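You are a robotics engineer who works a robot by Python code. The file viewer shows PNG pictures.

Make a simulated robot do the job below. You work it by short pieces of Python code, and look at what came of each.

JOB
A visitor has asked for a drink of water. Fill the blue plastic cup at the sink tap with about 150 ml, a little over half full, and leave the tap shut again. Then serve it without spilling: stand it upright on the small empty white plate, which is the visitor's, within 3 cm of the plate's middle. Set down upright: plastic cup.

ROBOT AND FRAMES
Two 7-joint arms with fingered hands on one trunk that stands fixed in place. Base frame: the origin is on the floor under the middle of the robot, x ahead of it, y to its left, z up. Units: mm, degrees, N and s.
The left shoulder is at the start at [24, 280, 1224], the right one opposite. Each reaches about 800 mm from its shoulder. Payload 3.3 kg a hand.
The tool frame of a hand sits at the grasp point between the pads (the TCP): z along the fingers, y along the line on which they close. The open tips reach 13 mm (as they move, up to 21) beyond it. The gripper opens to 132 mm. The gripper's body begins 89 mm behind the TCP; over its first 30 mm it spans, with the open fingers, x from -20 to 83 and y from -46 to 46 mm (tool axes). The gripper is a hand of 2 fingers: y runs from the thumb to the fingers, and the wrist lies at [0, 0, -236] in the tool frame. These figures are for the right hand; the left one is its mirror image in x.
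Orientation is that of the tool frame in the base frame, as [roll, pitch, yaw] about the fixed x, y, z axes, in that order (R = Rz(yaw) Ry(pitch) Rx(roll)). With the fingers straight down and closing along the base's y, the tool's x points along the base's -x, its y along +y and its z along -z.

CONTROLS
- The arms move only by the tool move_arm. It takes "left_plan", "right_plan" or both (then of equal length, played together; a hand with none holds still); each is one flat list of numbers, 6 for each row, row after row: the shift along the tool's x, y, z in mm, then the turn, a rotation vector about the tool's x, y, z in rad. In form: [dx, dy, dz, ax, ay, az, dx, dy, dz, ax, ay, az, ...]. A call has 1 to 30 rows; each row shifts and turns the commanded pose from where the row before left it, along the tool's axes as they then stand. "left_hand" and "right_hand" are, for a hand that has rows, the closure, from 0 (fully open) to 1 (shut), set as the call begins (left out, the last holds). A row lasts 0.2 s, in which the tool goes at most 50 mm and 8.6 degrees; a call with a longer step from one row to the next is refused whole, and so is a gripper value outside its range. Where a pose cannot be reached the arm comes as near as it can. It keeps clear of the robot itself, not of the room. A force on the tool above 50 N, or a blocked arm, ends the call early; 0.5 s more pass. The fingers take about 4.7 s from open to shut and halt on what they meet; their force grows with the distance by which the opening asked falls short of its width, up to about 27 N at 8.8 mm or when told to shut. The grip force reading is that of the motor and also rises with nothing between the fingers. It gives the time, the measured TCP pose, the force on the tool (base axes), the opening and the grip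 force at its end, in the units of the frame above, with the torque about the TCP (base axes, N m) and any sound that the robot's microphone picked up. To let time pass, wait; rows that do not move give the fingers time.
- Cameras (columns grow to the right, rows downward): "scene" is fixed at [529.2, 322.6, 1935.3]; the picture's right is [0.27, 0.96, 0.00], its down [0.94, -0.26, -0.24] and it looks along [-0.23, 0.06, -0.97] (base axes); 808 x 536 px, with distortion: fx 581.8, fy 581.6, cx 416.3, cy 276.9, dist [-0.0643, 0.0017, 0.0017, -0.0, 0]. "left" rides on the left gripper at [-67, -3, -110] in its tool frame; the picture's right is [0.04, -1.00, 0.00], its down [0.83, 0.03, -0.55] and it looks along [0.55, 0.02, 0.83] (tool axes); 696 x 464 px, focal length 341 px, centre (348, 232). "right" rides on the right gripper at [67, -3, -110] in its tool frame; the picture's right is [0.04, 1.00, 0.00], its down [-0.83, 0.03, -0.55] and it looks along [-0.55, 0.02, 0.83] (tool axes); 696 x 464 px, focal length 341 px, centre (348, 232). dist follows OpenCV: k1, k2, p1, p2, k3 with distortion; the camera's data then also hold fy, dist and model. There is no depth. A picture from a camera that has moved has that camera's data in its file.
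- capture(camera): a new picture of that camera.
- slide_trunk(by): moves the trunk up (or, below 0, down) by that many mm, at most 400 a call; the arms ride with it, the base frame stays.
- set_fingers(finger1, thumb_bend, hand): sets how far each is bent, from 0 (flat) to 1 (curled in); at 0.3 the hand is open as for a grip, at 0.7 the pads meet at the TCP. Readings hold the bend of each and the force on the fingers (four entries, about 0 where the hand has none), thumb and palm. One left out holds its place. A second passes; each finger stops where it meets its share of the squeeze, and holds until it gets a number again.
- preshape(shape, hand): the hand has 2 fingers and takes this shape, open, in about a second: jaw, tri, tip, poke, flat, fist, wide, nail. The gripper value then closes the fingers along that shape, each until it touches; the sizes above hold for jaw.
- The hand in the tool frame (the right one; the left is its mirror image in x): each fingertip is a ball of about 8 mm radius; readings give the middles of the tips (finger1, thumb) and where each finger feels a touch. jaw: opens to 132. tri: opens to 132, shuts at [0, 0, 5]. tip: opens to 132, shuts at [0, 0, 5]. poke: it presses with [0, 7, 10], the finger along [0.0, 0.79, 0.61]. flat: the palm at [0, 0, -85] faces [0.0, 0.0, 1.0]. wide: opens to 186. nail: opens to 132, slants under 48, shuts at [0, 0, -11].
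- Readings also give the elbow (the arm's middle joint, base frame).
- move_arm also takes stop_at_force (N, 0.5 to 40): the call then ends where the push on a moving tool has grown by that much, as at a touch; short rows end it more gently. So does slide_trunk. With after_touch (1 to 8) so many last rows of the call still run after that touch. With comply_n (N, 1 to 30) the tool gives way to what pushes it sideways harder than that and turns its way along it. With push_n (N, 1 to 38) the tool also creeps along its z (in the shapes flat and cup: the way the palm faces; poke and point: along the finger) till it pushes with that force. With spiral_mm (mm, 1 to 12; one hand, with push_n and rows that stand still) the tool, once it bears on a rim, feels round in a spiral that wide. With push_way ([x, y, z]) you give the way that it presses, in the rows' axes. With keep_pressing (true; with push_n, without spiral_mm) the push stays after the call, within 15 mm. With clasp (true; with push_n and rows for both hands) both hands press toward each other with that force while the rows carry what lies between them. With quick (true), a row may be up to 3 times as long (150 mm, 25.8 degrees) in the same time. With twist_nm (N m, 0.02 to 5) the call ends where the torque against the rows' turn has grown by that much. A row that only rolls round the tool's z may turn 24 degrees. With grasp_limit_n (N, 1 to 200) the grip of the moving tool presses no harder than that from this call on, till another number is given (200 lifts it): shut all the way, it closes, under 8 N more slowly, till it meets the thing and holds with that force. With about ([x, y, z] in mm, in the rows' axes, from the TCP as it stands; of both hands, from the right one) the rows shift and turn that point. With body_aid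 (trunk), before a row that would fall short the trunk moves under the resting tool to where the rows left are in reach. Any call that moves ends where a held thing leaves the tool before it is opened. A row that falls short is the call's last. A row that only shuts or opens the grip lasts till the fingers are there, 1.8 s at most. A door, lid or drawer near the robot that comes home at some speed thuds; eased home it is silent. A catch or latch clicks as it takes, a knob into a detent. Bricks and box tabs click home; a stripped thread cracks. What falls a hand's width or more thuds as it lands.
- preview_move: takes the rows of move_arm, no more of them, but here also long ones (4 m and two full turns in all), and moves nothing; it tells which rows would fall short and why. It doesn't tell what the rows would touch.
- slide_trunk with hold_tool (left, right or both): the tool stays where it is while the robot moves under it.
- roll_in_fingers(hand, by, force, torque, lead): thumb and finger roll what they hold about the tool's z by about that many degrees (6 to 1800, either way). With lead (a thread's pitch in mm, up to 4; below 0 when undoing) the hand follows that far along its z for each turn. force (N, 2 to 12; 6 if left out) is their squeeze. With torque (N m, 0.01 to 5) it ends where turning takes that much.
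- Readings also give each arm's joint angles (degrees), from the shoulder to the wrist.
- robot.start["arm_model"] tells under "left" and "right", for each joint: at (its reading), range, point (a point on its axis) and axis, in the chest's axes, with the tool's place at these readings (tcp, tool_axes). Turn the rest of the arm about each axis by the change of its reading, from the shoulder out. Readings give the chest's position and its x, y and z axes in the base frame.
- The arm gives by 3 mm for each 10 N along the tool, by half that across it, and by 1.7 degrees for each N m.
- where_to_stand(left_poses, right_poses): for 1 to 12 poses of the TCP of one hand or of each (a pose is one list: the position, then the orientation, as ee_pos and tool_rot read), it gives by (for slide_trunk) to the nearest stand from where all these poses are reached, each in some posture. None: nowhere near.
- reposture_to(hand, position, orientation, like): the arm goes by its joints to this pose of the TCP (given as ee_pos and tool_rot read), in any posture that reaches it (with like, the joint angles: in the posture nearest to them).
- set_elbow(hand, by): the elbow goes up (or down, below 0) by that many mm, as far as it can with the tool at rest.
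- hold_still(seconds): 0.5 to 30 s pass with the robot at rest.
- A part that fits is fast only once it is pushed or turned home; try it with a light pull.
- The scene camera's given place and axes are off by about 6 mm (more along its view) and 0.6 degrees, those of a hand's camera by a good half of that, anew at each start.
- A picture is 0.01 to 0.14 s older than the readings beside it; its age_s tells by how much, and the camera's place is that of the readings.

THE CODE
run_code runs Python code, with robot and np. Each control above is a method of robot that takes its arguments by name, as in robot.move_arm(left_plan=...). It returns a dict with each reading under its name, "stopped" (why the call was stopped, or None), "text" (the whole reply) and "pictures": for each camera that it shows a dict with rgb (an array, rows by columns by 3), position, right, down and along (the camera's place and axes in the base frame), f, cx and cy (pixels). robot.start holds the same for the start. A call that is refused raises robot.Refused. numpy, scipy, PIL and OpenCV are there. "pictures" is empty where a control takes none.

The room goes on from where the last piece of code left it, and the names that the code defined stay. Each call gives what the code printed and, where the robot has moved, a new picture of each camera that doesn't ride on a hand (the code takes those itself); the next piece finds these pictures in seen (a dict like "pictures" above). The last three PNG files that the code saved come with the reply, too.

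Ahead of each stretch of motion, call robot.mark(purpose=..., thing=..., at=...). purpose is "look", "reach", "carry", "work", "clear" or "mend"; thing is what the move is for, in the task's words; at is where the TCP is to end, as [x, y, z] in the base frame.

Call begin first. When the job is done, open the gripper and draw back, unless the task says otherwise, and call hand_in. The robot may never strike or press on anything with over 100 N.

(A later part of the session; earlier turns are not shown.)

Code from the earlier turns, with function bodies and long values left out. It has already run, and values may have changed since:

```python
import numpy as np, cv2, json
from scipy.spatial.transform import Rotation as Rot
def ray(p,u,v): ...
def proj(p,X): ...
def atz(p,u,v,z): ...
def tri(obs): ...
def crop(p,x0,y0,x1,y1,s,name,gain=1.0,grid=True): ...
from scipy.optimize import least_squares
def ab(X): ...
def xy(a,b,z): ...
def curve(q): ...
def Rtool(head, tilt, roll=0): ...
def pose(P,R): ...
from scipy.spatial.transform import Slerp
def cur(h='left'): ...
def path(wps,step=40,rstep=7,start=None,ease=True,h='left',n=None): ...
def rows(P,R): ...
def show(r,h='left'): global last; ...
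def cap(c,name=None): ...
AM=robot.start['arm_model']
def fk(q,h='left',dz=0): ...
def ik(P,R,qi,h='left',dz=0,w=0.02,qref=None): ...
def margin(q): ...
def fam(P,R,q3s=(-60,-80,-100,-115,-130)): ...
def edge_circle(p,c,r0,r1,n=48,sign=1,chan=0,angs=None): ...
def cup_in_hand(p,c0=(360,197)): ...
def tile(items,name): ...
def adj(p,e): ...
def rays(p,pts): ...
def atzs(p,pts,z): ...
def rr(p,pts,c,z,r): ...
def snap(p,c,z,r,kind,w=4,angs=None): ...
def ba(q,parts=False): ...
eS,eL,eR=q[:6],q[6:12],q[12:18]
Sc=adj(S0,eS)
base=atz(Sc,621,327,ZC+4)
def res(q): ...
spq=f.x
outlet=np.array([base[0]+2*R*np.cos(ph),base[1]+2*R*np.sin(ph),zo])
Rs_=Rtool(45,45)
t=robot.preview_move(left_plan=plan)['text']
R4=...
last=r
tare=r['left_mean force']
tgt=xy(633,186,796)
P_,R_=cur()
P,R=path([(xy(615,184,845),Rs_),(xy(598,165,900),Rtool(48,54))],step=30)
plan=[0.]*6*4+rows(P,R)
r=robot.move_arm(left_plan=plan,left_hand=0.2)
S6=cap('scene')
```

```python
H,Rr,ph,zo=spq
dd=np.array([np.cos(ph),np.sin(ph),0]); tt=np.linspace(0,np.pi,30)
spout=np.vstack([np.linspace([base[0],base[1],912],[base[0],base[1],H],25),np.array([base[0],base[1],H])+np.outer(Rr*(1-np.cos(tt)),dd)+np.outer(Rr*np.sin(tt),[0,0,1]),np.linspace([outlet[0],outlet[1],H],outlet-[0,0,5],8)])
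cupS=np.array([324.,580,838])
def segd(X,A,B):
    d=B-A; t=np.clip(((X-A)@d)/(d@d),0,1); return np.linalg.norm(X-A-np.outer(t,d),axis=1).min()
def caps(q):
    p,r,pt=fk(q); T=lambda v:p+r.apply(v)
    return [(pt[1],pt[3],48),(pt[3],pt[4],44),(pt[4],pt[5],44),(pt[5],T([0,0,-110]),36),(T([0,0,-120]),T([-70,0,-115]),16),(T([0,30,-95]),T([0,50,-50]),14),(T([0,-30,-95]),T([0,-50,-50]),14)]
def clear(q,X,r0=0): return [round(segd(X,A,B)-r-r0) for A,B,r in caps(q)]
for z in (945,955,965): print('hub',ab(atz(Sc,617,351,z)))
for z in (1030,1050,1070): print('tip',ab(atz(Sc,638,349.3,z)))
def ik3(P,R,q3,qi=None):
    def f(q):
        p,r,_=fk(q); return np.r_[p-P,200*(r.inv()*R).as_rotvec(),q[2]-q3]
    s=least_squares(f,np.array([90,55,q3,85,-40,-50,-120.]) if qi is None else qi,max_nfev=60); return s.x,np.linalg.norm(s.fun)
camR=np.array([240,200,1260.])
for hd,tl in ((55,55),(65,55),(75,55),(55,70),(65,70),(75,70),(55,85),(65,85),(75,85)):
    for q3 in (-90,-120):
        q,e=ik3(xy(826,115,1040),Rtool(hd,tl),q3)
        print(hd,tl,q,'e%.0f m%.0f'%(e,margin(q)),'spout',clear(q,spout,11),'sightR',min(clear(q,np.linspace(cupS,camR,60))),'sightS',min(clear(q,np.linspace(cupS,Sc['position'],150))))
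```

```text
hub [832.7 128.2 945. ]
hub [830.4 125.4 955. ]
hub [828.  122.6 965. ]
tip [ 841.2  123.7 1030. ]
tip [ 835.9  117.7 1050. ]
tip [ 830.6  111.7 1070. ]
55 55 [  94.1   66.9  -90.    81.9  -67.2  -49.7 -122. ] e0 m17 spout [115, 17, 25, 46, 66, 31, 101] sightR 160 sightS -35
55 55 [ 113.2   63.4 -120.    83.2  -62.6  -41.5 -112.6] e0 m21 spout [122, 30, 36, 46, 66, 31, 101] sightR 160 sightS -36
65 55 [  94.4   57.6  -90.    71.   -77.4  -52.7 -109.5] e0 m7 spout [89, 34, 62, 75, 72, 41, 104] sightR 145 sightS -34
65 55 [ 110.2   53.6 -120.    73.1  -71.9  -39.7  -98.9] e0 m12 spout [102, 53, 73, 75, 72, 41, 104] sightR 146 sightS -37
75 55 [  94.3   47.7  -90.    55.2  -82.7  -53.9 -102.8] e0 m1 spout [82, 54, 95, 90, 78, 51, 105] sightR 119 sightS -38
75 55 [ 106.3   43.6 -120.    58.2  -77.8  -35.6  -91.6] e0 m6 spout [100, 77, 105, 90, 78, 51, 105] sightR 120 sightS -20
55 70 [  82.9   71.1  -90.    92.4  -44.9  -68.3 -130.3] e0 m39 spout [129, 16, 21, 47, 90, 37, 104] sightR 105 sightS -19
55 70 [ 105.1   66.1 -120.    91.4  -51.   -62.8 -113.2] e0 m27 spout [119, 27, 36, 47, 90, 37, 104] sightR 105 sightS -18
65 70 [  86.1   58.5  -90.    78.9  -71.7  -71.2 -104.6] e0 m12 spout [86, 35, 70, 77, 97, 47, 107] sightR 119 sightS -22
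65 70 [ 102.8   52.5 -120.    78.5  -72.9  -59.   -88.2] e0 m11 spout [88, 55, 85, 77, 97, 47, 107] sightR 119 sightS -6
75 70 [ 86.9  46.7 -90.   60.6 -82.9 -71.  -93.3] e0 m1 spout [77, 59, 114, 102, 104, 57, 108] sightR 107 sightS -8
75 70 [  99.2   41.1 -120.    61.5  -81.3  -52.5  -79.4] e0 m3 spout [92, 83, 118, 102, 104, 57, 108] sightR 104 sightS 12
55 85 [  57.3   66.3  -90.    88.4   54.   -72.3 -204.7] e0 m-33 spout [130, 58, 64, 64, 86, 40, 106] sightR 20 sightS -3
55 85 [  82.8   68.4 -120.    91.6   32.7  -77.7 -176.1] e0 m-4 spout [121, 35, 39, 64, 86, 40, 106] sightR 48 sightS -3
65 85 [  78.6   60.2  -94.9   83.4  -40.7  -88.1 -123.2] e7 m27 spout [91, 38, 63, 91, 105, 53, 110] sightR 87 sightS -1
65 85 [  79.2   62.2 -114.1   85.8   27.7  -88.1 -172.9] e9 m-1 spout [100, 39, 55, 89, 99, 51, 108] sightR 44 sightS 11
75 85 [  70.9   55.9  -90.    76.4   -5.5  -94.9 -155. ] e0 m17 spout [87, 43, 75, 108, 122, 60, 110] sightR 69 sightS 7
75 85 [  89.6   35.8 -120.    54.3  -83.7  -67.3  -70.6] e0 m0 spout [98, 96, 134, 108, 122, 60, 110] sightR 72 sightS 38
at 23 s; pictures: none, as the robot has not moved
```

```python
Rl=Rtool(63,72); lev=xy(826,115,1040); prel=lev-75*Rl.apply([0,0,1])
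print(ab(prel))
for P_ in (prel,lev,xy(780,115,1030),xy(826,70,1030)):
    for q3 in (-90,-110):
        q,e=ik3(P_,Rl,q3); print(q,'e%.0f m%.0f'%(e,margin(q)),clear(q,spout,11))
P,R=path([(xy(680,100,990),Rtool(56,64)),(prel,Rl),(lev,Rl)],step=40)
print(robot.preview_move(left_plan=rows(P,R))['text'])
q1=np.array(last['left_joint angles']); qp,_=ik3(prel,Rl,-105)
for t in np.linspace(0,1,11):
    q=q1+(qp-q1)*t; p,r,pt=fk(q); print(round(t,1),ab(p),'j6',ab(pt[5]),clear(q,spout,11))
# right camera
PR,RR=cur('right')
camT=RR.inv().apply(R4['position']-PR); axT=[RR.inv().apply(R4[k]) for k in ('right','down','along')]
def rcam(P,R):
    p=dict(R4); p['position']=P+R.apply(camT); p['right'],p['down'],p['along']=[R.apply(a) for a in axT]; return p
for dP,yaw,tl in (([0,0,0],40,0),([0,40,-30],45,15),([0,100,-50],55,20),([-10,160,-60],65,30),([-10,200,-70],70,40)):
    Rn=Rot.from_euler('z',yaw,degrees=True)*Rot.from_euler('y',-tl,degrees=True)*RR; Pn=PR+dP
    c=rcam(Pn,Rn); v=c['position']-cupS
    print(dP,yaw,tl,'cam',c['position'],'dist %.0f elev %.0f'%(np.linalg.norm(v),np.degrees(np.arcsin(v[2]/np.linalg.norm(v)))),proj(c,[cupS,outlet,lev]).ravel())
    P,R=path([(Pn,Rn)],h='right'); print(robot.preview_move(right_plan=rows(P,R))['text'].split('\n')[0])
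```

```text
[ 758.2   93.  1063.2]
[  86.3   48.7  -90.    89.  -126.6  -70.2  -47.3] e0 m-43 [76, 77, 125, 72, 90, 59, 124]
[  98.6   48.1 -110.    93.  -112.8  -61.9  -50.4] e0 m-29 [84, 85, 125, 72, 90, 59, 124]
[  84.4   61.3  -90.    82.9  -64.8  -73.6 -110. ] e0 m19 [93, 31, 59, 72, 99, 46, 107]
[  96.8   57.4 -110.    81.7  -69.2  -66.7  -96.5] e0 m15 [89, 43, 76, 72, 99, 46, 107]
[  83.    55.9  -90.    87.8 -101.6  -75.5  -70.7] e0 m-18 [80, 59, 96, 65, 77, 70, 121]
[  94.8   53.8 -110.    89.6  -95.7  -68.   -66.1] e0 m-12 [82, 66, 96, 65, 77, 70, 121]
[  83.6   52.2  -90.    74.6  -66.5  -74.2 -107.5] e0 m18 [76, 52, 104, 117, 135, 75, 151]
[  94.4   47.7 -110.    72.9  -71.3  -64.8  -92.6] e0 m13 [80, 67, 124, 117, 135, 75, 151]
left hand would fall short: row 2, 3, 4, 5, 6, 7, 8, 9, 10, 11 (row 2: joint 1 at its end (1 is at the shoulder); short by 9.0 mm and 1.0 degrees; another posture of the arm reaches the last pose; with body_aid the robot looks for a place from which the rows are in reach)
left fingertips at the last pose, as now bent (base frame): [[451.0, 698.0, 1039.0], [560.0, 643.0, 1039.0]]
0.0 [594.5 163.6 902.7] j6 [ 403.8  155.3 1042. ] [191, 160, 163, 153, 105, 175, 178]
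0.1 [614.9 195.8 898.1] j6 [ 421.8  170.8 1032.1] [213, 151, 151, 146, 97, 175, 166]
0.2 [624.  216.4 883. ] j6 [ 434.4  179.2 1019.2] [226, 141, 141, 152, 106, 187, 171]
0.3 [626.4 221.2 861.6] j6 [ 443.6  177.8 1004.9] [228, 132, 132, 162, 122, 202, 184]
0.4 [627.  209.9 840.6] j6 [451.6 166.  992.7] [217, 121, 121, 169, 134, 215, 199]
0.5 [630.7 186.4 827.3] j6 [460.8 145.3 986.3] [195, 111, 111, 171, 140, 220, 203]
0.6 [641.3 157.  827.9] j6 [472.7 118.9 989.1] [164, 99, 104, 166, 137, 213, 201]
0.7 [661.5 128.3 847.7] j6 [ 488.2   90.3 1003.8] [129, 87, 106, 154, 123, 193, 195]
0.8 [691.4 105.5 891. ] j6 [ 506.9   63.  1032.4] [98, 78, 119, 132, 100, 157, 179]
0.9 [726.9  92.6 962.1] j6 [ 526.8   39.9 1076.4] [78, 73, 126, 100, 82, 108, 148]
1.0 [ 758.2   93.  1063.2] j6 [ 544.4   23.5 1136.2] [81, 82, 125, 72, 90, 59, 124]
[0, 0, 0] 40 0 cam [ 232.   -11.1 1371.9] dist 802 elev 42 [530.7 278.3 620.  415.9 518.2 427.1]
right hand would fall short: row 6, 7 (row 6: the arm would meet the robot's body; short by 0.0 mm and 5.0 degrees; another posture of the arm reaches the last pose; with body_aid the robot looks for a place from which the rows are in reach)
[0, 40, -30] 45 15 cam [ 217.1    5.8 1320.8] dist 758 elev 40 [505.4 216.9 559.6 355.6 467.1 351.5]
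right hand would fall short: row 3, 4, 5, 6, 7, 8 (row 3: the arm would meet the robot's body; short by 8.0 mm and 7.0 degrees; another posture of the arm reaches the last pose; with body_aid the robot looks for a place from which the rows are in reach)
[0, 100, -50] 55 20 cam [ 225.5   49.4 1292.4] dist 705 elev 40 [455.9 199.  486.9 342.3 400.1 329.9]
right hand would fall short: row 3, 4, 5, 6, 7, 8, 9, 10, 11 (row 3: the arm would meet the robot's body; short by 13.0 mm and 6.0 degrees; another posture of the arm reaches the last pose; with body_aid the robot looks for a place from which the rows are in reach)
[-10, 160, -60] 65 30 cam [ 225.5   89.4 1263.6] dist 657 elev 40 [408.  145.4 416.7 295.5 335.2 275.4]
right hand would fall short: row 2, 3, 4, 5, 6, 7, 8, 9, 10, 11, 12, 13 (row 2: the arm would meet the robot's body; short by 11.0 mm and 4.0 degrees; the last pose is in reach with the trunk moved by -50.0 mm; with body_aid the robot looks for a place from which the rows are in reach)
[-10, 200, -70] 70 40 cam [ 231.6  116.9 1232.8] dist 616 elev 40 [389.4  84.3 388.5 251.6 304.8 224.5]
right hand would fall short: row 2, 3, 4, 5, 6, 7, 8, 9, 10, 11, 12, 13, 14 (row 2: the arm would meet the robot's body; short by 12.0 mm and 5.0 degrees; no clear posture reaches the last pose from here; it does with the tool turned by [13.0, 4.0, 7.0] degrees about the base axes; with body_aid the robot looks for a place from which the rows are in reach)
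at 23 s; pictures: scene
```

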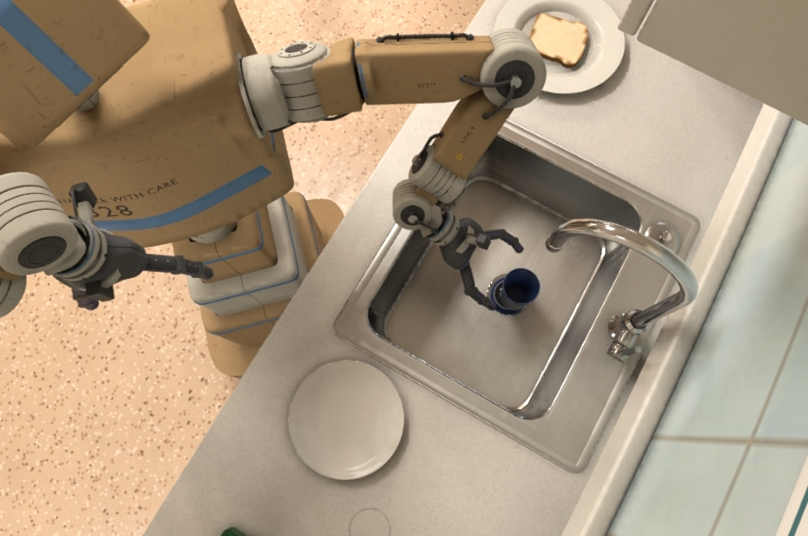

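```python
def rodr(ax,t):
    K=np.array([[0,-ax[2],ax[1]],[ax[2],0,-ax[0]],[-ax[1],ax[0],0]]); return np.eye(3)+np.sin(t)*K+(1-np.cos(t))*K@K
MM={h:dict(P=np.array(AM[h]['point']),A=np.array(AM[h]['axis'])/np.linalg.norm(AM[h]['axis'],axis=1)[:,None],at=np.array(AM[h]['at']),tcp=np.array(AM[h]['tcp']),T=np.array(AM[h]['tool_axes']).T) for h in AM}
def fk(q,h='left',dz=0):
    m=MM[h]; C=np.array(last['chest axes']).T; c0=np.array(last['chest position'])+[0,0,dz]
    Rm=np.eye(3); t=np.zeros(3); pts=np.zeros((7,3)); d=np.radians(q-m['at'])
    for i in range(7):
        p=m['P'][i]; pts[i]=Rm@p+t; Ri=rodr(m['A'][i],d[i]); t=t+Rm@(p-Ri@p); Rm=Rm@Ri
    return C@(Rm@m['tcp']+t)+c0, Rot.from_matrix(C@Rm@m['T']), pts@C.T+c0
def ikz(P,R,ez,qi,dz=0,h='left'):
    def f(q):
        p,r,pt=fk(q,h,dz); return np.r_[p-P,200*(r.inv()*R).as_rotvec(),0.3*(pt[3,2]-ez)]
    s=least_squares(f,np.array(qi,float),max_nfev=30,method='lm' ) if False else least_squares(f,np.array(qi,float),max_nfev=25)
    return s.x,np.linalg.norm(s.fun)
import time
t0=time.time()
for hd,tl in ((55,55),(55,68),(55,80)):
    Rl=Rtool(hd,tl)
    poses=dict(pre=lev-70*Rl.apply([0,0,1]),lev=lev,pull=xy(785,115,1032))
    for nm,ez,qi in (('out',1220,[90,60,-100,90,-50,-60,-120]),('out',1290,[115,50,-130,90,-50,-50,-100]),('up',1350,[-55,140,-7,88,-25,-35,-79]),('up',1400,[-55,140,-7,88,-25,-35,-79]),('down',1030,[40,8,36,87,35,-48,53])):
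        print(hd,tl,nm,ez)
        for k,P_ in poses.items():
            q,e=ikz(P_,Rl,ez,qi); print('    ',k,np.round(q),'e%.0f m%.0f'%(e,margin(q)),'spout',min(clear(q,spout,11)[:5]),'stream',min(clear(q,np.linspace(cupS,outlet,30),5)))
print(time.time()-t0)
```

```text
55 55 out 1220
     pre [  86.   64.  -66.   94. -102.  -55. -100.] e0 m-18 spout 46 stream 56
     lev [  89.   67.  -82.   82.  -68.  -52. -124.] e0 m16 spout 14 stream 58
     pull [  89.   69.  -83.   93.  -80.  -54. -108.] e0 m4 spout 38 stream 45
55 55 out 1290
     pre [ 122.   63. -120.   98.  -84.  -42.  -93.] e0 m0 spout 46 stream 56
     lev [ 122.   59. -137.   84.  -58.  -36. -106.] e0 m10 spout 39 stream 58
     pull [ 124.   61. -136.   96.  -67.  -42.  -96.] e0 m11 spout 39 stream 45
55 55 up 1350
     pre [-40. 129.  27. 101. -68. -31. -85.] e0 m16 spout 46 stream 56
     lev [-47. 139.   7.  87. -42. -22. -87.] e0 m8 spout 41 stream 58
     pull [-44. 135.  12.  99. -51. -31. -82.] e0 m12 spout 39 stream 45
55 55 up 1400
     pre [-35. 146.   3. 104. -49. -23. -75.] e0 m1 spout 46 stream 56
     lev [-49. 157. -17.  90. -23. -14. -69.] e8 m-10 spout 39 stream 57
     pull [-46. 160. -17. 102. -26. -21. -63.] e4 m-13 spout 39 stream 45
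55 55 down 1030
     pre [ 52.  14.  10.  95. 103. -59.   8.] e13 m-19 spout 46 stream 54
     lev [ 35.  36.  -2.  88.  43. -81.  92.] e4 m34 spout 39 stream 55
     pull [ 43.  18.   8.  91.  89. -66.  31.] e2 m-5 spout 39 stream 45
55 68 out 1220
     pre [  90.   63.  -88.  103. -102.  -68.  -78.] e0 m-18 spout 47 stream 47
     lev [  93.   69. -100.   91.  -52.  -64. -122.] e0 m32 spout 19 stream 50
     pull [  92.   69. -100.  100.  -72.  -69. -101.] e0 m12 spout 44 stream 46
55 68 out 1290
     pre [ 120.   56. -133.  106.  -86.  -57.  -71.] e0 m-2 spout 47 stream 47
     lev [ 121.   55. -148.   91.  -53.  -52.  -95.] e0 m-1 spout 46 stream 53
     pull [ 121.   55. -146.  101.  -66.  -57.  -80.] e0 m1 spout 44 stream 46
55 68 up 1350
     pre [-48. 140.  17. 108. -69. -47. -61.] e0 m7 spout 47 stream 47
     lev [-55. 157. -10.  93. -36. -34. -60.] e1 m-10 spout 46 stream 52
     pull [-53. 154.  -3. 103. -47. -42. -54.] e0 m-7 spout 44 stream 46
55 68 up 1400
     pre [-47. 165. -10. 111. -45. -36. -46.] e5 m-18 spout 46 stream 47
     lev [-54. 157. -12.  95. -34. -33. -61.] e15 m-10 spout 43 stream 49
     pull [-53. 159. -10. 105. -41. -39. -52.] e13 m-12 spout 40 stream 44
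55 68 down 1030
     pre [ 45.  -9.  34. 110.  60. -42.  21.] e0 m14 spout 47 stream 47
     lev [ 46.  -1.  39.  92.  44. -40.  39.] e0 m22 spout 47 stream 53
     pull [ 46. -12.  46. 104.  43. -39.  29.] e0 m11 spout 44 stream 46
55 80 out 1220
     pre [ 100.   70. -137.  111.   35.  -91. -177.] e0 m-5 spout 57 stream 44
     lev [  97.   69. -122.   94.  -19.  -76. -135.] e0 m25 spout 24 stream 32
     pull [  95.   64. -116.  100.  -64.  -82.  -93.] e0 m20 spout 53 stream 46
55 80 out 1290
     pre [ 113.   35. -157.  104.  -92.  -59.  -31.] e0 m-10 spout 57 stream 44
     lev [ 116.   41. -163.   90.  -56.  -60.  -69.] e0 m-16 spout 57 stream 53
     pull [ 113.   33. -167.   98.  -73.  -58.  -41.] e0 m-20 spout 58 stream 46
55 80 up 1350
     pre [-62. 165.  -2. 108. -70. -47. -23.] e10 m-18 spout 54 stream 44
     lev [-63. 154.  -3.  92. -50. -49. -51.] e13 m-7 spout 51 stream 50
     pull [-64. 158.  -2. 101. -63. -50. -35.] e14 m-11 spout 52 stream 45
55 80 up 1400
     pre [-60. 164.  -3. 110. -66. -46. -27.] e23 m-17 spout 51 stream 43
     lev [-61. 154.  -4.  94. -47. -48. -53.] e27 m-7 spout 46 stream 48
     pull [-62. 158.  -3. 103. -59. -50. -38.] e27 m-11 spout 47 stream 43
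55 80 down 1030
     pre [ 44. -24.  57. 112.  18. -29.  35.] e0 m-1 spout 57 stream 44
     lev [ 47. -12.  58.  95.  16. -25.  41.] e0 m11 spout 57 stream 53
     pull [ 46. -20.  63. 105.  11. -26.  38.] e0 m3 spout 58 stream 46
1.2740473747253418
at 23 s; pictures: none, as the robot has not moved
```

```python
def pv(**k): return robot.preview_move(**k)['text'].split('\n')[0][:150]
for hd,tl in ((55,45),(55,50),(55,55),(60,50)):
    Rl=Rtool(hd,tl); prel=lev-70*Rl.apply([0,0,1])
    for nm,ends in (('pull',[xy(780,115,1030)]),('out',[xy(826,70,1030)])):
        P,R=path([(xy(650,110,1010),Rtool(50,44)),(prel,Rl),(lev,Rl)]+[(e,Rl) for e in ends],step=40)
        print(hd,tl,nm,len(P)-1,pv(left_plan=rows(P,R)))
# right camera: small turns only
for nm,dP,rv in (('rollx',[0,0,0],[20,0,0]),('rollx+',[0,80,0],[20,0,0]),('rollx++',[10,140,10],[30,0,0]),('r',[30,180,20],[35,0,0]),('r2',[30,220,40],[45,0,0]),('r3',[60,200,60],[40,0,0]),('r4',[30,250,80],[55,0,0]),('yaw',[0,0,0],[0,0,20])):
    Rn=Rot.from_rotvec(rv,degrees=True)*RR; Pn=PR+dP
    c=rcam(Pn,Rn); v=c['position']-cupS
    print(nm,'cam',c['position'],'dist %.0f elev %.0f'%(np.linalg.norm(v),np.degrees(np.arcsin(v[2]/np.linalg.norm(v)))),proj(c,[cupS,outlet,lev]).ravel())
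    P,R=path([(Pn,Rn)],h='right'); print('   ',pv(right_plan=rows(P,R)))
```

```text
55 45 pull 13 left hand would fall short: row 2, 3, 4, 5, 6, 7, 8 (row 2: joint 7 at its end (1 is at the shoulder); short by 21.0 mm and 1.0 degrees; another postu
55 45 out 12 left hand would fall short: row 2, 3, 4, 5, 6, 7, 8 (row 2: joint 7 at its end (1 is at the shoulder); short by 24.0 mm and 2.0 degrees; another postu
55 50 pull 12 left hand would fall short: row 2, 3, 4, 5, 6, 7 (row 2: joint 7 at its end (1 is at the shoulder); short by 24.0 mm and 2.0 degrees; another posture 
55 50 out 12 left hand would fall short: row 2, 3, 4, 5, 6, 7 (row 2: joint 7 at its end (1 is at the shoulder); short by 24.0 mm and 2.0 degrees; another posture 
55 55 pull 12 left hand would fall short: row 2, 3, 4, 5 (row 2: joint 7 at its end (1 is at the shoulder); short by 23.0 mm and 2.0 degrees; another posture of the
55 55 out 12 left hand would fall short: row 2, 3, 4, 5 (row 2: joint 7 at its end (1 is at the shoulder); short by 23.0 mm and 2.0 degrees; another posture of the
60 50 pull 12 left hand would fall short: row 2, 3, 4, 5, 6, 7 (row 2: joint 7 at its end (1 is at the shoulder); short by 24.0 mm and 2.0 degrees; another posture 
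60 50 out 12 left hand would fall short: row 2, 3, 4, 5, 6, 7 (row 2: joint 7 at its end (1 is at the shoulder); short by 24.0 mm and 2.0 degrees; another posture 
rollx cam [ 215.    -7.  1364.4] dist 796 elev 41 [541.7  84.9 715.  131.2 630.4 211.7]
    right hand would fall short: row 3, 4 (row 3: joint 3, 5 at its end (1 is at the shoulder); short by 2.0 mm and 7.0 degrees; another posture of the ar
rollx+ cam [ 215.    73.  1364.4] dist 739 elev 45 [508.2  86.  673.7 135.6 598.7 218.1]
    every row is in reach
rollx++ cam [ 225.   115.4 1365.8] dist 710 elev 48 [421.   74.2 564.4 113.7 513.4 196.8]
    right hand would fall short: row 4, 5, 6, 7 (row 4: the arm would meet the robot's body; short by 9.0 mm and 2.0 degrees; another posture of the arm r
r cam [ 245.   147.2 1370.3] dist 691 elev 50 [374.   60.4 513.3  93.3 471.8 182.6]
    right hand would fall short: row 3, 4, 5, 6, 7 (row 3: the arm would meet the robot's body; short by 25.0 mm and 5.0 degrees; the last pose is in reac
r2 cam [ 245.   172.5 1377.5] dist 681 elev 52 [293.7  57.8 427.5  87.  401.9 175.6]
    right hand would fall short: row 4, 5, 6, 7, 8, 9 (row 4: the arm would meet the robot's body; short by 31.0 mm and 6.0 degrees; no clear posture reac
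r3 cam [ 275.   159.6 1404.2] dist 707 elev 53 [324.1  38.1 454.4  60.3 426.1 157.8]
    right hand would fall short: row 3, 4, 5, 6, 7, 8 (row 3: the arm would meet the robot's body; short by 25.0 mm and 4.0 degrees; no clear posture reac
r4 cam [ 245.   190.2 1402.3] dist 690 elev 55 [205.   55.8 339.3  81.5 329.9 170.7]
    right hand would fall short: row 5, 6, 7, 8, 9, 10 (row 5: the arm would meet the robot's body; short by 31.0 mm and 7.0 degrees; the last pose is in 
yaw cam [ 219.8    8.6 1371.9] dist 789 elev 43 [618.6 214.3 781.3 343.6 654.1 381.4]
    every row is in reach
at 23 s; pictures: scene
```

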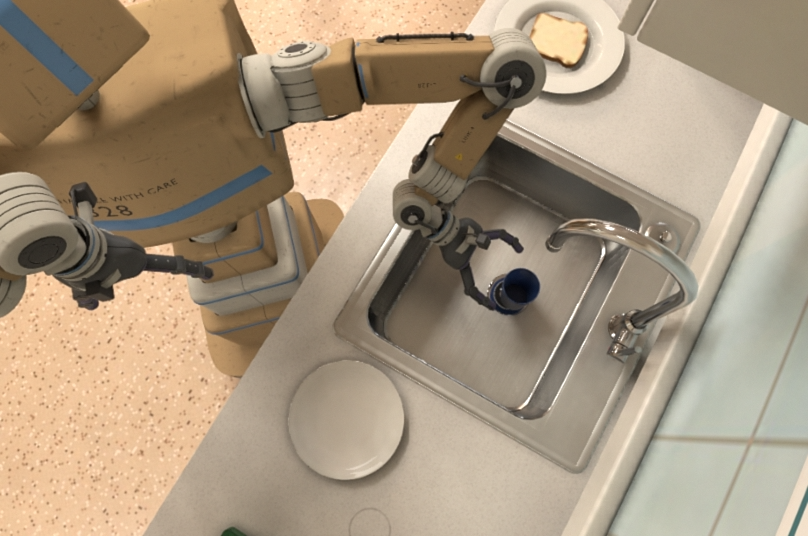

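```python
Rl=Rtool(56,52); prel=lev-70*Rl.apply([0,0,1])
qp,e=ikz(prel,Rl,1360,[-40,129,27,101,-68,-31,-85]); print(qp,e,ab(prel))
for t in np.linspace(0,1,11):
    q=q1+(qp-q1)*t; p,r,pt=fk(q); print(round(t,1),ab(p),'tipL',ab(p+r.apply([0,70,0])),'j6',ab(pt[5]),clear(q,spout,11))
for nm,mid in dict(
  A=[(xy(600,140,950),Rtool(52,45)),(xy(650,100,1020),Rtool(54,45))],
  B=[(xy(640,140,940),Rtool(55,50)),(xy(690,100,1010),Rtool(56,50))],
  C=[(xy(620,120,940),Rtool(45,45)),(xy(680,95,1020),Rtool(48,45))],
  D=[(xy(680,100,1000),Rtool(54,50))],
  E=[(xy(610,155,935),Rtool(55,42)),(xy(670,100,1020),Rtool(55,42))],
  F=[(xy(600,130,960),Rtool(46,52)),(xy(660,95,1030),Rtool(48,50))],
  ).items():
    P,R=path(mid+[(prel,Rl),(lev,Rl),(xy(780,115,1030),Rl)],step=40); print(nm,pv(left_plan=rows(P,R)))
```

```text
[-38.5 131.3  24.4  98.2 -65.8 -24.9 -86.4] 1.7271017045521526e-13 [ 771.9  104.5 1083.1]
0.0 [594.5 163.6 902.7] tipL [591.  233.5 902. ] j6 [ 403.8  155.3 1042. ] [191, 160, 163, 153, 105, 175, 178]
0.1 [621.1 142.1 909.7] tipL [622.6 212.1 908.2] j6 [ 427.   149.3 1044.3] [180, 138, 140, 136, 88, 155, 165]
0.2 [646.  124.2 918.2] tipL [651.5 194.  916.7] j6 [ 450.9  142.5 1050.4] [171, 117, 117, 119, 74, 137, 153]
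0.3 [669.7 110.3 928.8] tipL [677.7 179.9 927.7] j6 [ 474.9  134.9 1060.5] [164, 98, 98, 101, 64, 119, 142]
0.4 [692.2 100.4 941.9] tipL [701.3 169.8 941.6] j6 [ 498.2  126.6 1074.5] [159, 82, 82, 82, 59, 103, 132]
0.5 [713.2  94.2 958. ] tipL [722.1 163.6 958.6] j6 [ 520.2  117.7 1092.4] [156, 71, 71, 63, 60, 87, 122]
0.6 [732.3  91.4 977.4] tipL [739.4 161.  978.7] j6 [ 540.1  108.2 1113.9] [156, 65, 65, 48, 64, 73, 113]
0.7 [ 748.6   91.6 1000. ] tipL [ 752.4  161.5 1001.7] j6 [ 557.5   98.4 1138.8] [158, 67, 58, 39, 65, 62, 107]
0.8 [ 761.2   94.3 1025.5] tipL [ 760.4  164.3 1027.3] j6 [ 571.6   88.5 1166.5] [162, 76, 56, 39, 64, 54, 104]
0.9 [ 769.2   98.8 1053.5] tipL [ 762.7  168.5 1054.8] j6 [ 582.3   78.6 1196.7] [169, 90, 60, 45, 68, 52, 105]
1.0 [ 771.9  104.5 1083.1] tipL [ 758.5  173.2 1083.1] j6 [ 589.    68.9 1228.6] [178, 110, 70, 49, 71, 54, 108]
A left hand would fall short: row 2, 3, 4, 5, 6, 7, 8 (row 2: joint 7 at its end (1 is at the shoulder); short by 23.0 mm and 4.0 degrees; another postu
B left hand would fall short: row 2, 3, 4, 5, 6, 7, 8, 9, 10 (row 2: joint 1 at its end (1 is at the shoulder); short by 27.0 mm and 3.0 degrees; anothe
C left hand would fall short: row 2, 3, 4, 5, 6, 7, 8, 9, 10 (row 2: joint 1 at its end (1 is at the shoulder); short by 27.0 mm and 4.0 degrees; anothe
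D left hand would fall short: row 2, 3, 4, 5, 6, 7, 8, 9, 10 (row 2: joint 1 at its end (1 is at the shoulder); short by 25.0 mm and 1.0 degrees; anothe
E left hand would fall short: row 2, 3, 4, 5, 6, 7 (row 2: joint 7 at its end (1 is at the shoulder); short by 10.0 mm and 4.0 degrees; another posture 
F left hand would fall short: row 3, 4, 5, 6, 7, 8, 9 (row 3: joint 7 at its end (1 is at the shoulder); short by 34.0 mm and 1.0 degrees; another postu
at 23 s; pictures: scene
```

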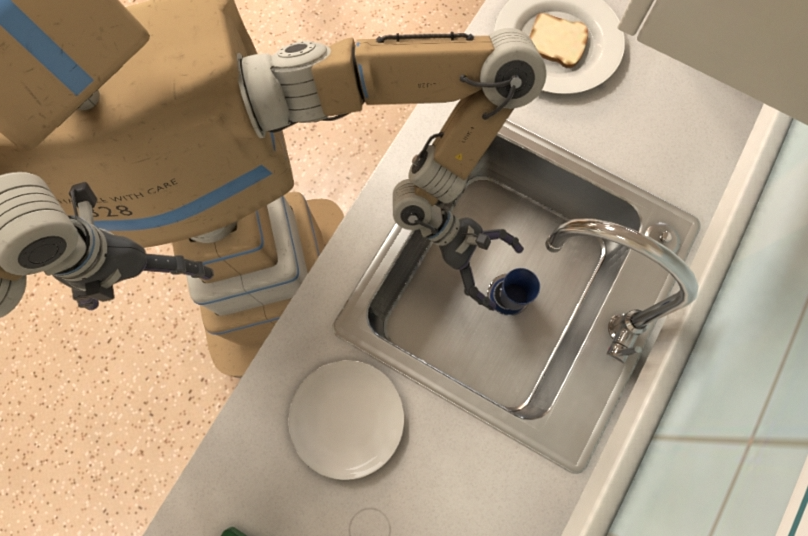

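```python
prel=xy(768,100,1084)
qp,e=ikz(prel,Rl,1362,qp); print(qp)
robot.mark(purpose='reach',thing='sink tap lever',at=[float(x) for x in lev])
ps=pose(prel,Rl)
r=robot.reposture_to(hand='left',position=ps[:3],orientation=ps[3:],like=[float(x) for x in qp]); show(r)
L7=cap('left','a.png')
```

```text
[-38.7 132.1  24.8  98.9 -66.5 -24.7 -84.9]
time_s: 24.6
left_ee_pos: [471.3, 613.7, 1083.6]
left_tool_rot: [-180.0, 51.6, -123.9]
left_ft_force: [-0.3, -0.4, 0.7]
left_torque: [-0.03, -0.01, 0.0]
left_width: 105.4
left_finger_force: 0.2
left_bend: [0.38, 0.38]
left_finger forces: [0.0, 0.0, 0.1, 0.0, 0.0, 0.1]
left_fingertips: [[0.3, 61.5, 4.0], [0.6, -60.5, 4.9]]
left_joint angles: [-38.8, 130.2, 27.3, 100.0, -69.0, -25.8, -85.2]
left_elbow: [168.7, 493.0, 1359.1]
chest position: [8.5, 2.7, 1222.9]
at 25 s; pictures: scene, a.png
```

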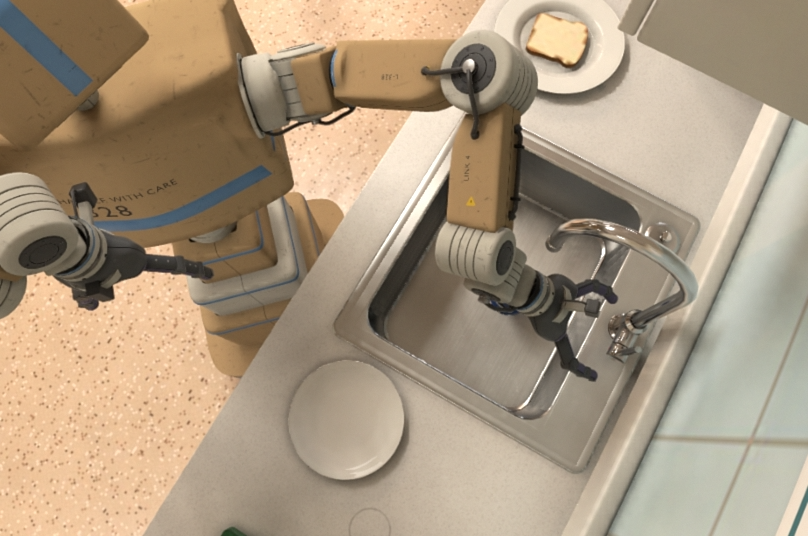

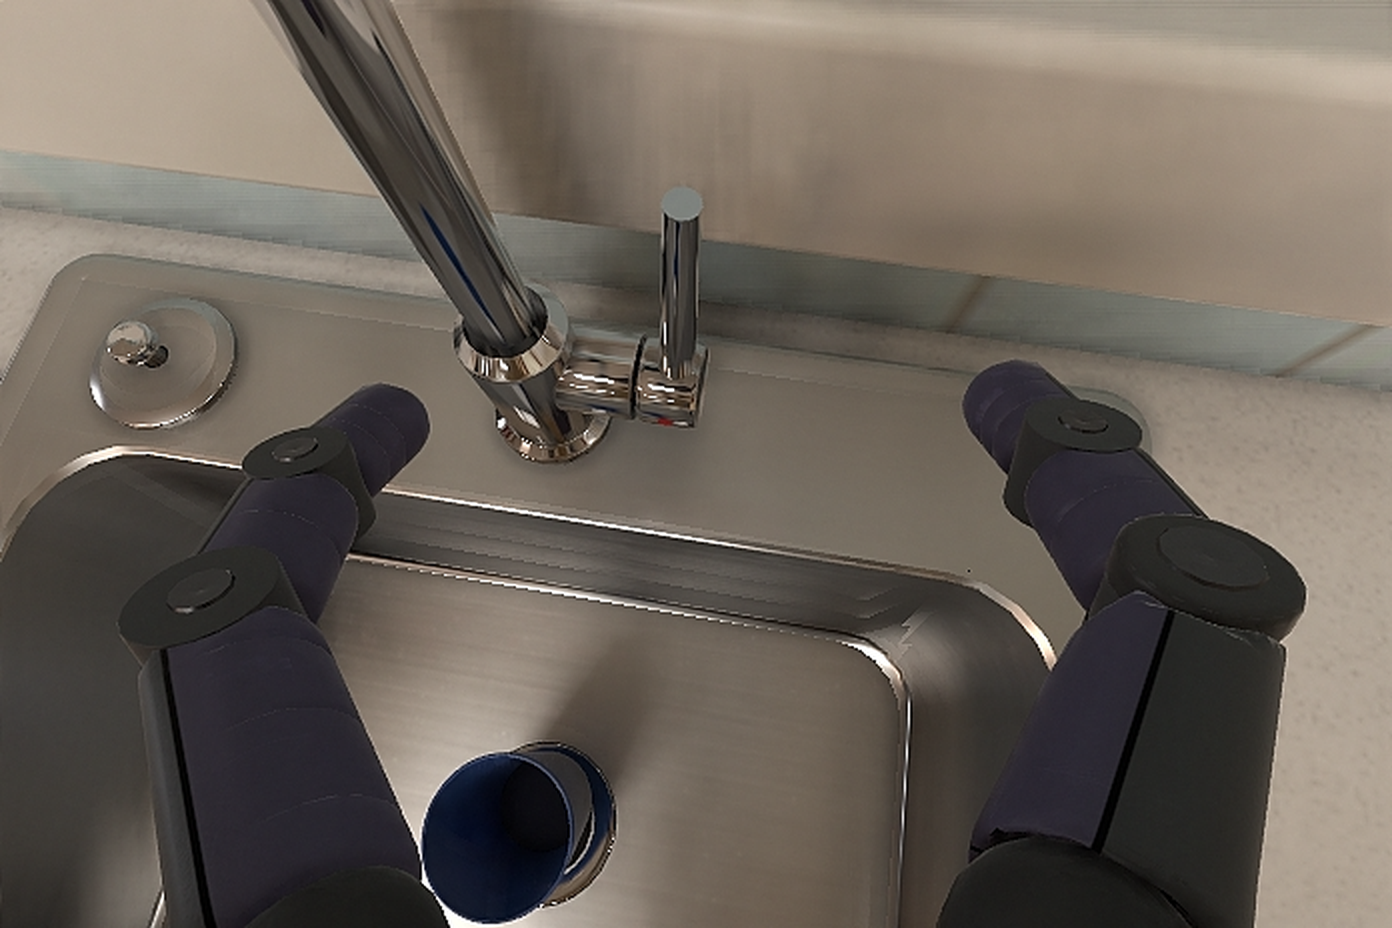

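```python
L7c=adj(L7,eL)
ims=[cap('left')['rgb'].astype(float) for i in range(5)]
L7m=dict(L7); L7m['rgb']=np.mean(ims,0).astype(np.uint8)
crop(L7m,215,80,375,245,7,'a.png',1.3); crop(L7m,295,160,365,222,16,'b.png',1.5)
tip,e=tri([(Sc,638,349.3),(L7c,341,101.5)]); print('tip',tip,ab(tip),e)
X,e=tri([(Sc,665.5,236.5),(L7c,65,171.5)]); print('knob',ab(X),e)
X,e=tri([(Sc,617,351.5),(L7c,335,191)]); print('hub',ab(X),e)
X,e=tri([(Sc,636,321.5),(L7c,256,166)]); print('bodytop',ab(X),e)
print('base',ab(atz(L7c,276,205,914)),ab(atz(L7c,276,231,914)))
```

```text
tip [ 508.4  668.  1064.8] [ 831.9  112.9 1064.8] [0.4, 0.4]
knob [825.1 369.3 933.5] [0.1, 0.1]
hub [827.7 121.  967.8] [0.1, 0.1]
bodytop [830.1 177.7 986.5] [0.2, 0.2]
base [829.5 179.6 914. ] [805.1 174.  914. ]
at 25 s; pictures: a.png, b.png
```

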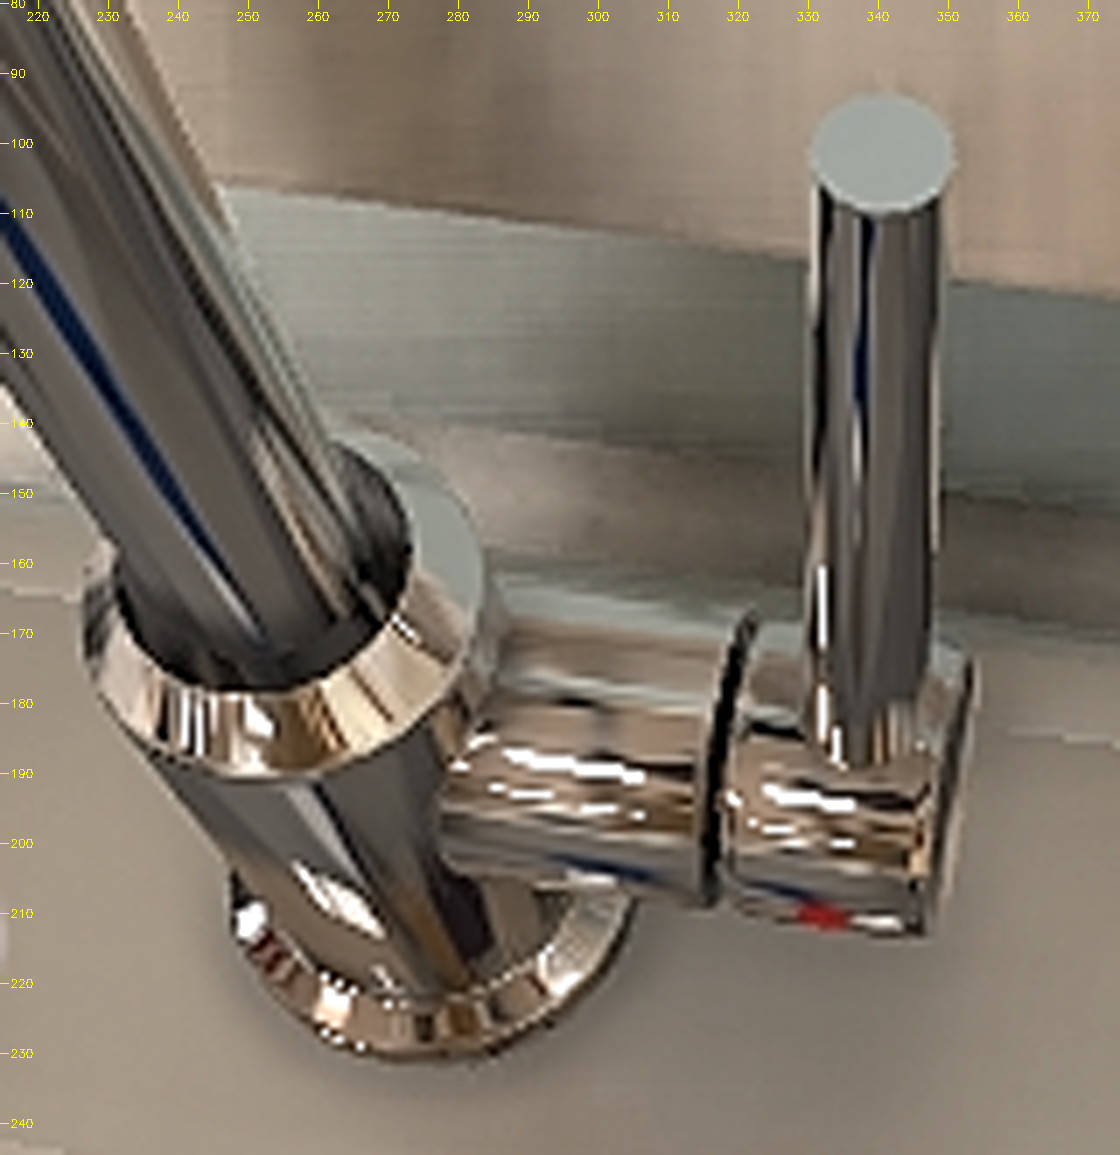

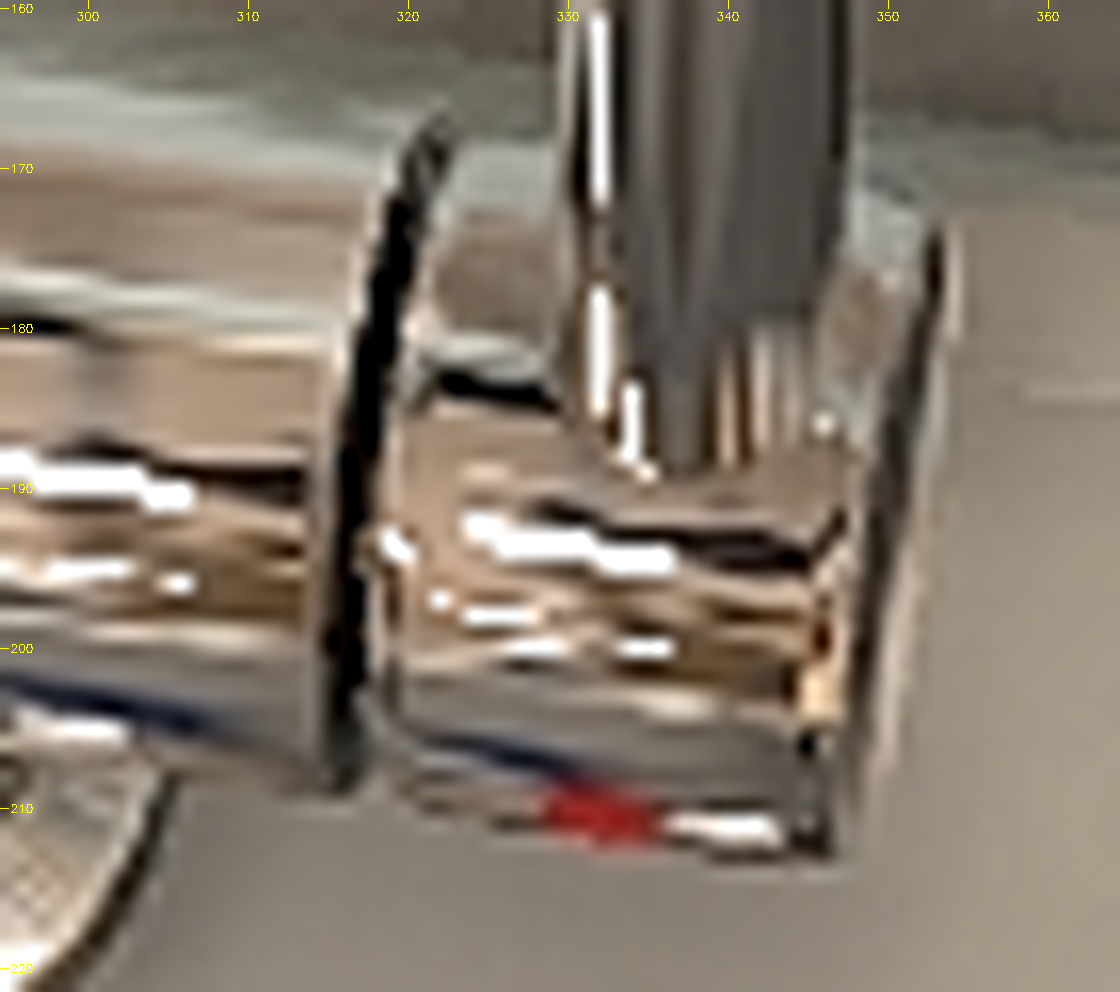

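```python
PR,RR=cur('right')
for dP,rv in (([0,40,0],[8,0,0]),([0,60,0],[8,0,0]),([0,50,0],[5,0,0]),([0,70,0],[10,0,0]),([0,60,-30],[8,0,0]),([0,80,-40],[10,0,0])):
    Rn=Rot.from_rotvec(rv,degrees=True)*RR; Pn=PR+dP
    c=adj(rcam(Pn,Rn),eR); v=c['position']-cupS
    P,R=path([(Pn,Rn)],h='right')
    u=proj(c,[cupS,cupS-[0,0,10],cupS+[0,0,80]])
    print(dP,rv,'dist %.0f elev %.0f'%(np.linalg.norm(v),np.degrees(np.arcsin(v[2]/np.linalg.norm(v)))),u[0],u[2],'px/10mm %.1f'%np.linalg.norm(u[1]-u[0]),pv(right_plan=rows(P,R)))
gp=xy(831.3,114.3,1048); lev=gp-5*Rl.apply([0,0,1])
P,R=path([(lev,Rl),(lev+xy(0,-25,-5),Rl),(lev,Rl),(lev+xy(-40,0,-8),Rl)],step=25,ease=False)
print(pv(left_plan=rows(P,R)))
for ez in (1300,1320,1340,1360):
    q,e=ikz(lev,Rl,ez,last['left_joint angles']); print(q,e,clear(q,spout,11))
```

```text
[0, 40, 0] [8, 0, 0] dist 752 elev 44 [614.1  95. ] [656.9 107.3] px/10mm 4.8 every row is in reach
[0, 60, 0] [8, 0, 0] dist 738 elev 45 [603.5  94.8] [645.1 107.2] px/10mm 4.7 right hand would fall short: row 3 (row 3: the arm would meet the robot's body; short by 21.0 mm and 3.0 degrees; another posture of the arm reaches t
[0, 50, 0] [5, 0, 0] dist 742 elev 45 [633.4  98.8] [678.  112.2] px/10mm 5.0 right hand would fall short: row 3, 4 (row 3: the arm would meet the robot's body; short by 18.0 mm and 2.0 degrees; no clear posture reaches the last
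[0, 70, 0] [10, 0, 0] dist 733 elev 46 [583.   92.4] [622.7 104.3] px/10mm 4.5 right hand would fall short: row 3, 4 (row 3: the arm would meet the robot's body; short by 25.0 mm and 3.0 degrees; another posture of the arm reache
[0, 60, -30] [8, 0, 0] dist 717 elev 44 [617.9  99.1] [663.7 112.7] px/10mm 5.2 right hand would fall short: row 2, 3, 4 (row 2: the arm would meet the robot's body; short by 23.0 mm and 3.0 degrees; another posture of the arm rea
[0, 80, -40] [10, 0, 0] dist 698 elev 44 [596.2  98. ] [640.7 111.4] px/10mm 5.0 right hand would fall short: row 2, 3, 4, 5 (row 2: the arm would meet the robot's body; short by 20.0 mm and 2.0 degrees; another posture of the arm 
every row is in reach
[ -55.9  122.6   43.5   81.   -61.4  -30.8 -106.4] 6.548107386173303e-13 [130, 47, 43, 51, 62, 30, 102]
[ -50.6  127.2   30.9   82.2  -56.6  -25.9 -100.9] 3.5092722048704623e-13 [139, 55, 44, 51, 62, 30, 102]
[-47.  133.   18.9  83.5 -50.7 -20.9 -94.8] 3.480807516375622e-13 [152, 62, 44, 51, 62, 30, 102]
[-45.1 140.7   6.1  85.1 -42.5 -15.7 -86.9] 4.35808183437921e-11 [168, 69, 44, 51, 62, 30, 102]
at 25 s; pictures: scene
```

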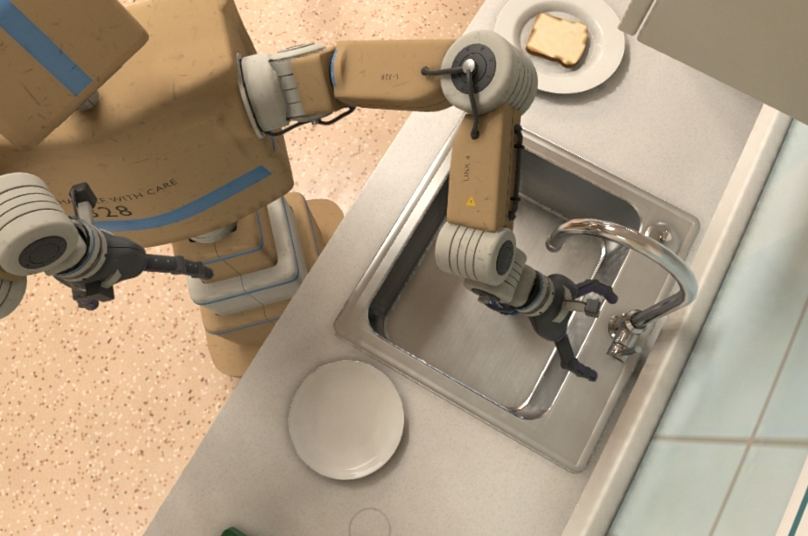

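```python
Pn=PR+[5,38,0]; Rn=Rot.from_rotvec([8,0,0],degrees=True)*RR
P,R=path([(Pn,Rn)],h='right'); t=pv(right_plan=rows(P,R)); print(t)
assert 'every' in t
robot.mark(purpose='look',thing='water level in the blue plastic cup',at=[float(x) for x in Pn])
r=robot.move_arm(right_plan=rows(P,R)); last=r; print(r['right_ee_pos'],r['stopped'])
P0,R0_=cur(); s=np.array([0,.03,.07,.12,.18,.25,.33,.42,.52,.63,.75,.86,.95,1])
P=P0+np.outer(s,lev-P0); R=Slerp([0,1],Rot.concatenate([R0_,Rl]))(s)
robot.mark(purpose='reach',thing='sink tap lever',at=[float(x) for x in lev])
r=robot.move_arm(left_plan=rows(P,R),left_hand=0.77); show(r)
L8=cap('left','a.png'); R8=cap('right'); crop(R8,540,40,696,160,7,'b.png',1.8)
```

```text
every row is in reach
[284.6, 68.2, 1260.8] None
time_s: 29.8
left_ee_pos: [506.0, 666.3, 1051.0]
left_tool_rot: [179.9, 52.0, -124.0]
left_ft_force: [0.7, -0.5, -0.1]
left_torque: [-0.01, 0.04, 0.01]
left_width: 30.4
left_finger_force: 0.1
left_bend: [0.61, 0.61]
left_finger forces: [0.1, 0.1, 0.1, 0.0, 0.0, 0.0]
left_fingertips: [[0.4, 23.1, 4.8], [-0.3, -24.0, 4.8]]
left_joint angles: [-47.8, 129.9, 24.8, 83.5, -54.4, -23.5, -97.9]
left_elbow: [185.0, 497.1, 1334.4]
left joints allow a turn about the tool's z of: [90.0, -280.0]
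chest position: [7.2, 4.8, 1223.9]
at 30 s; pictures: scene, a.png, b.png
```

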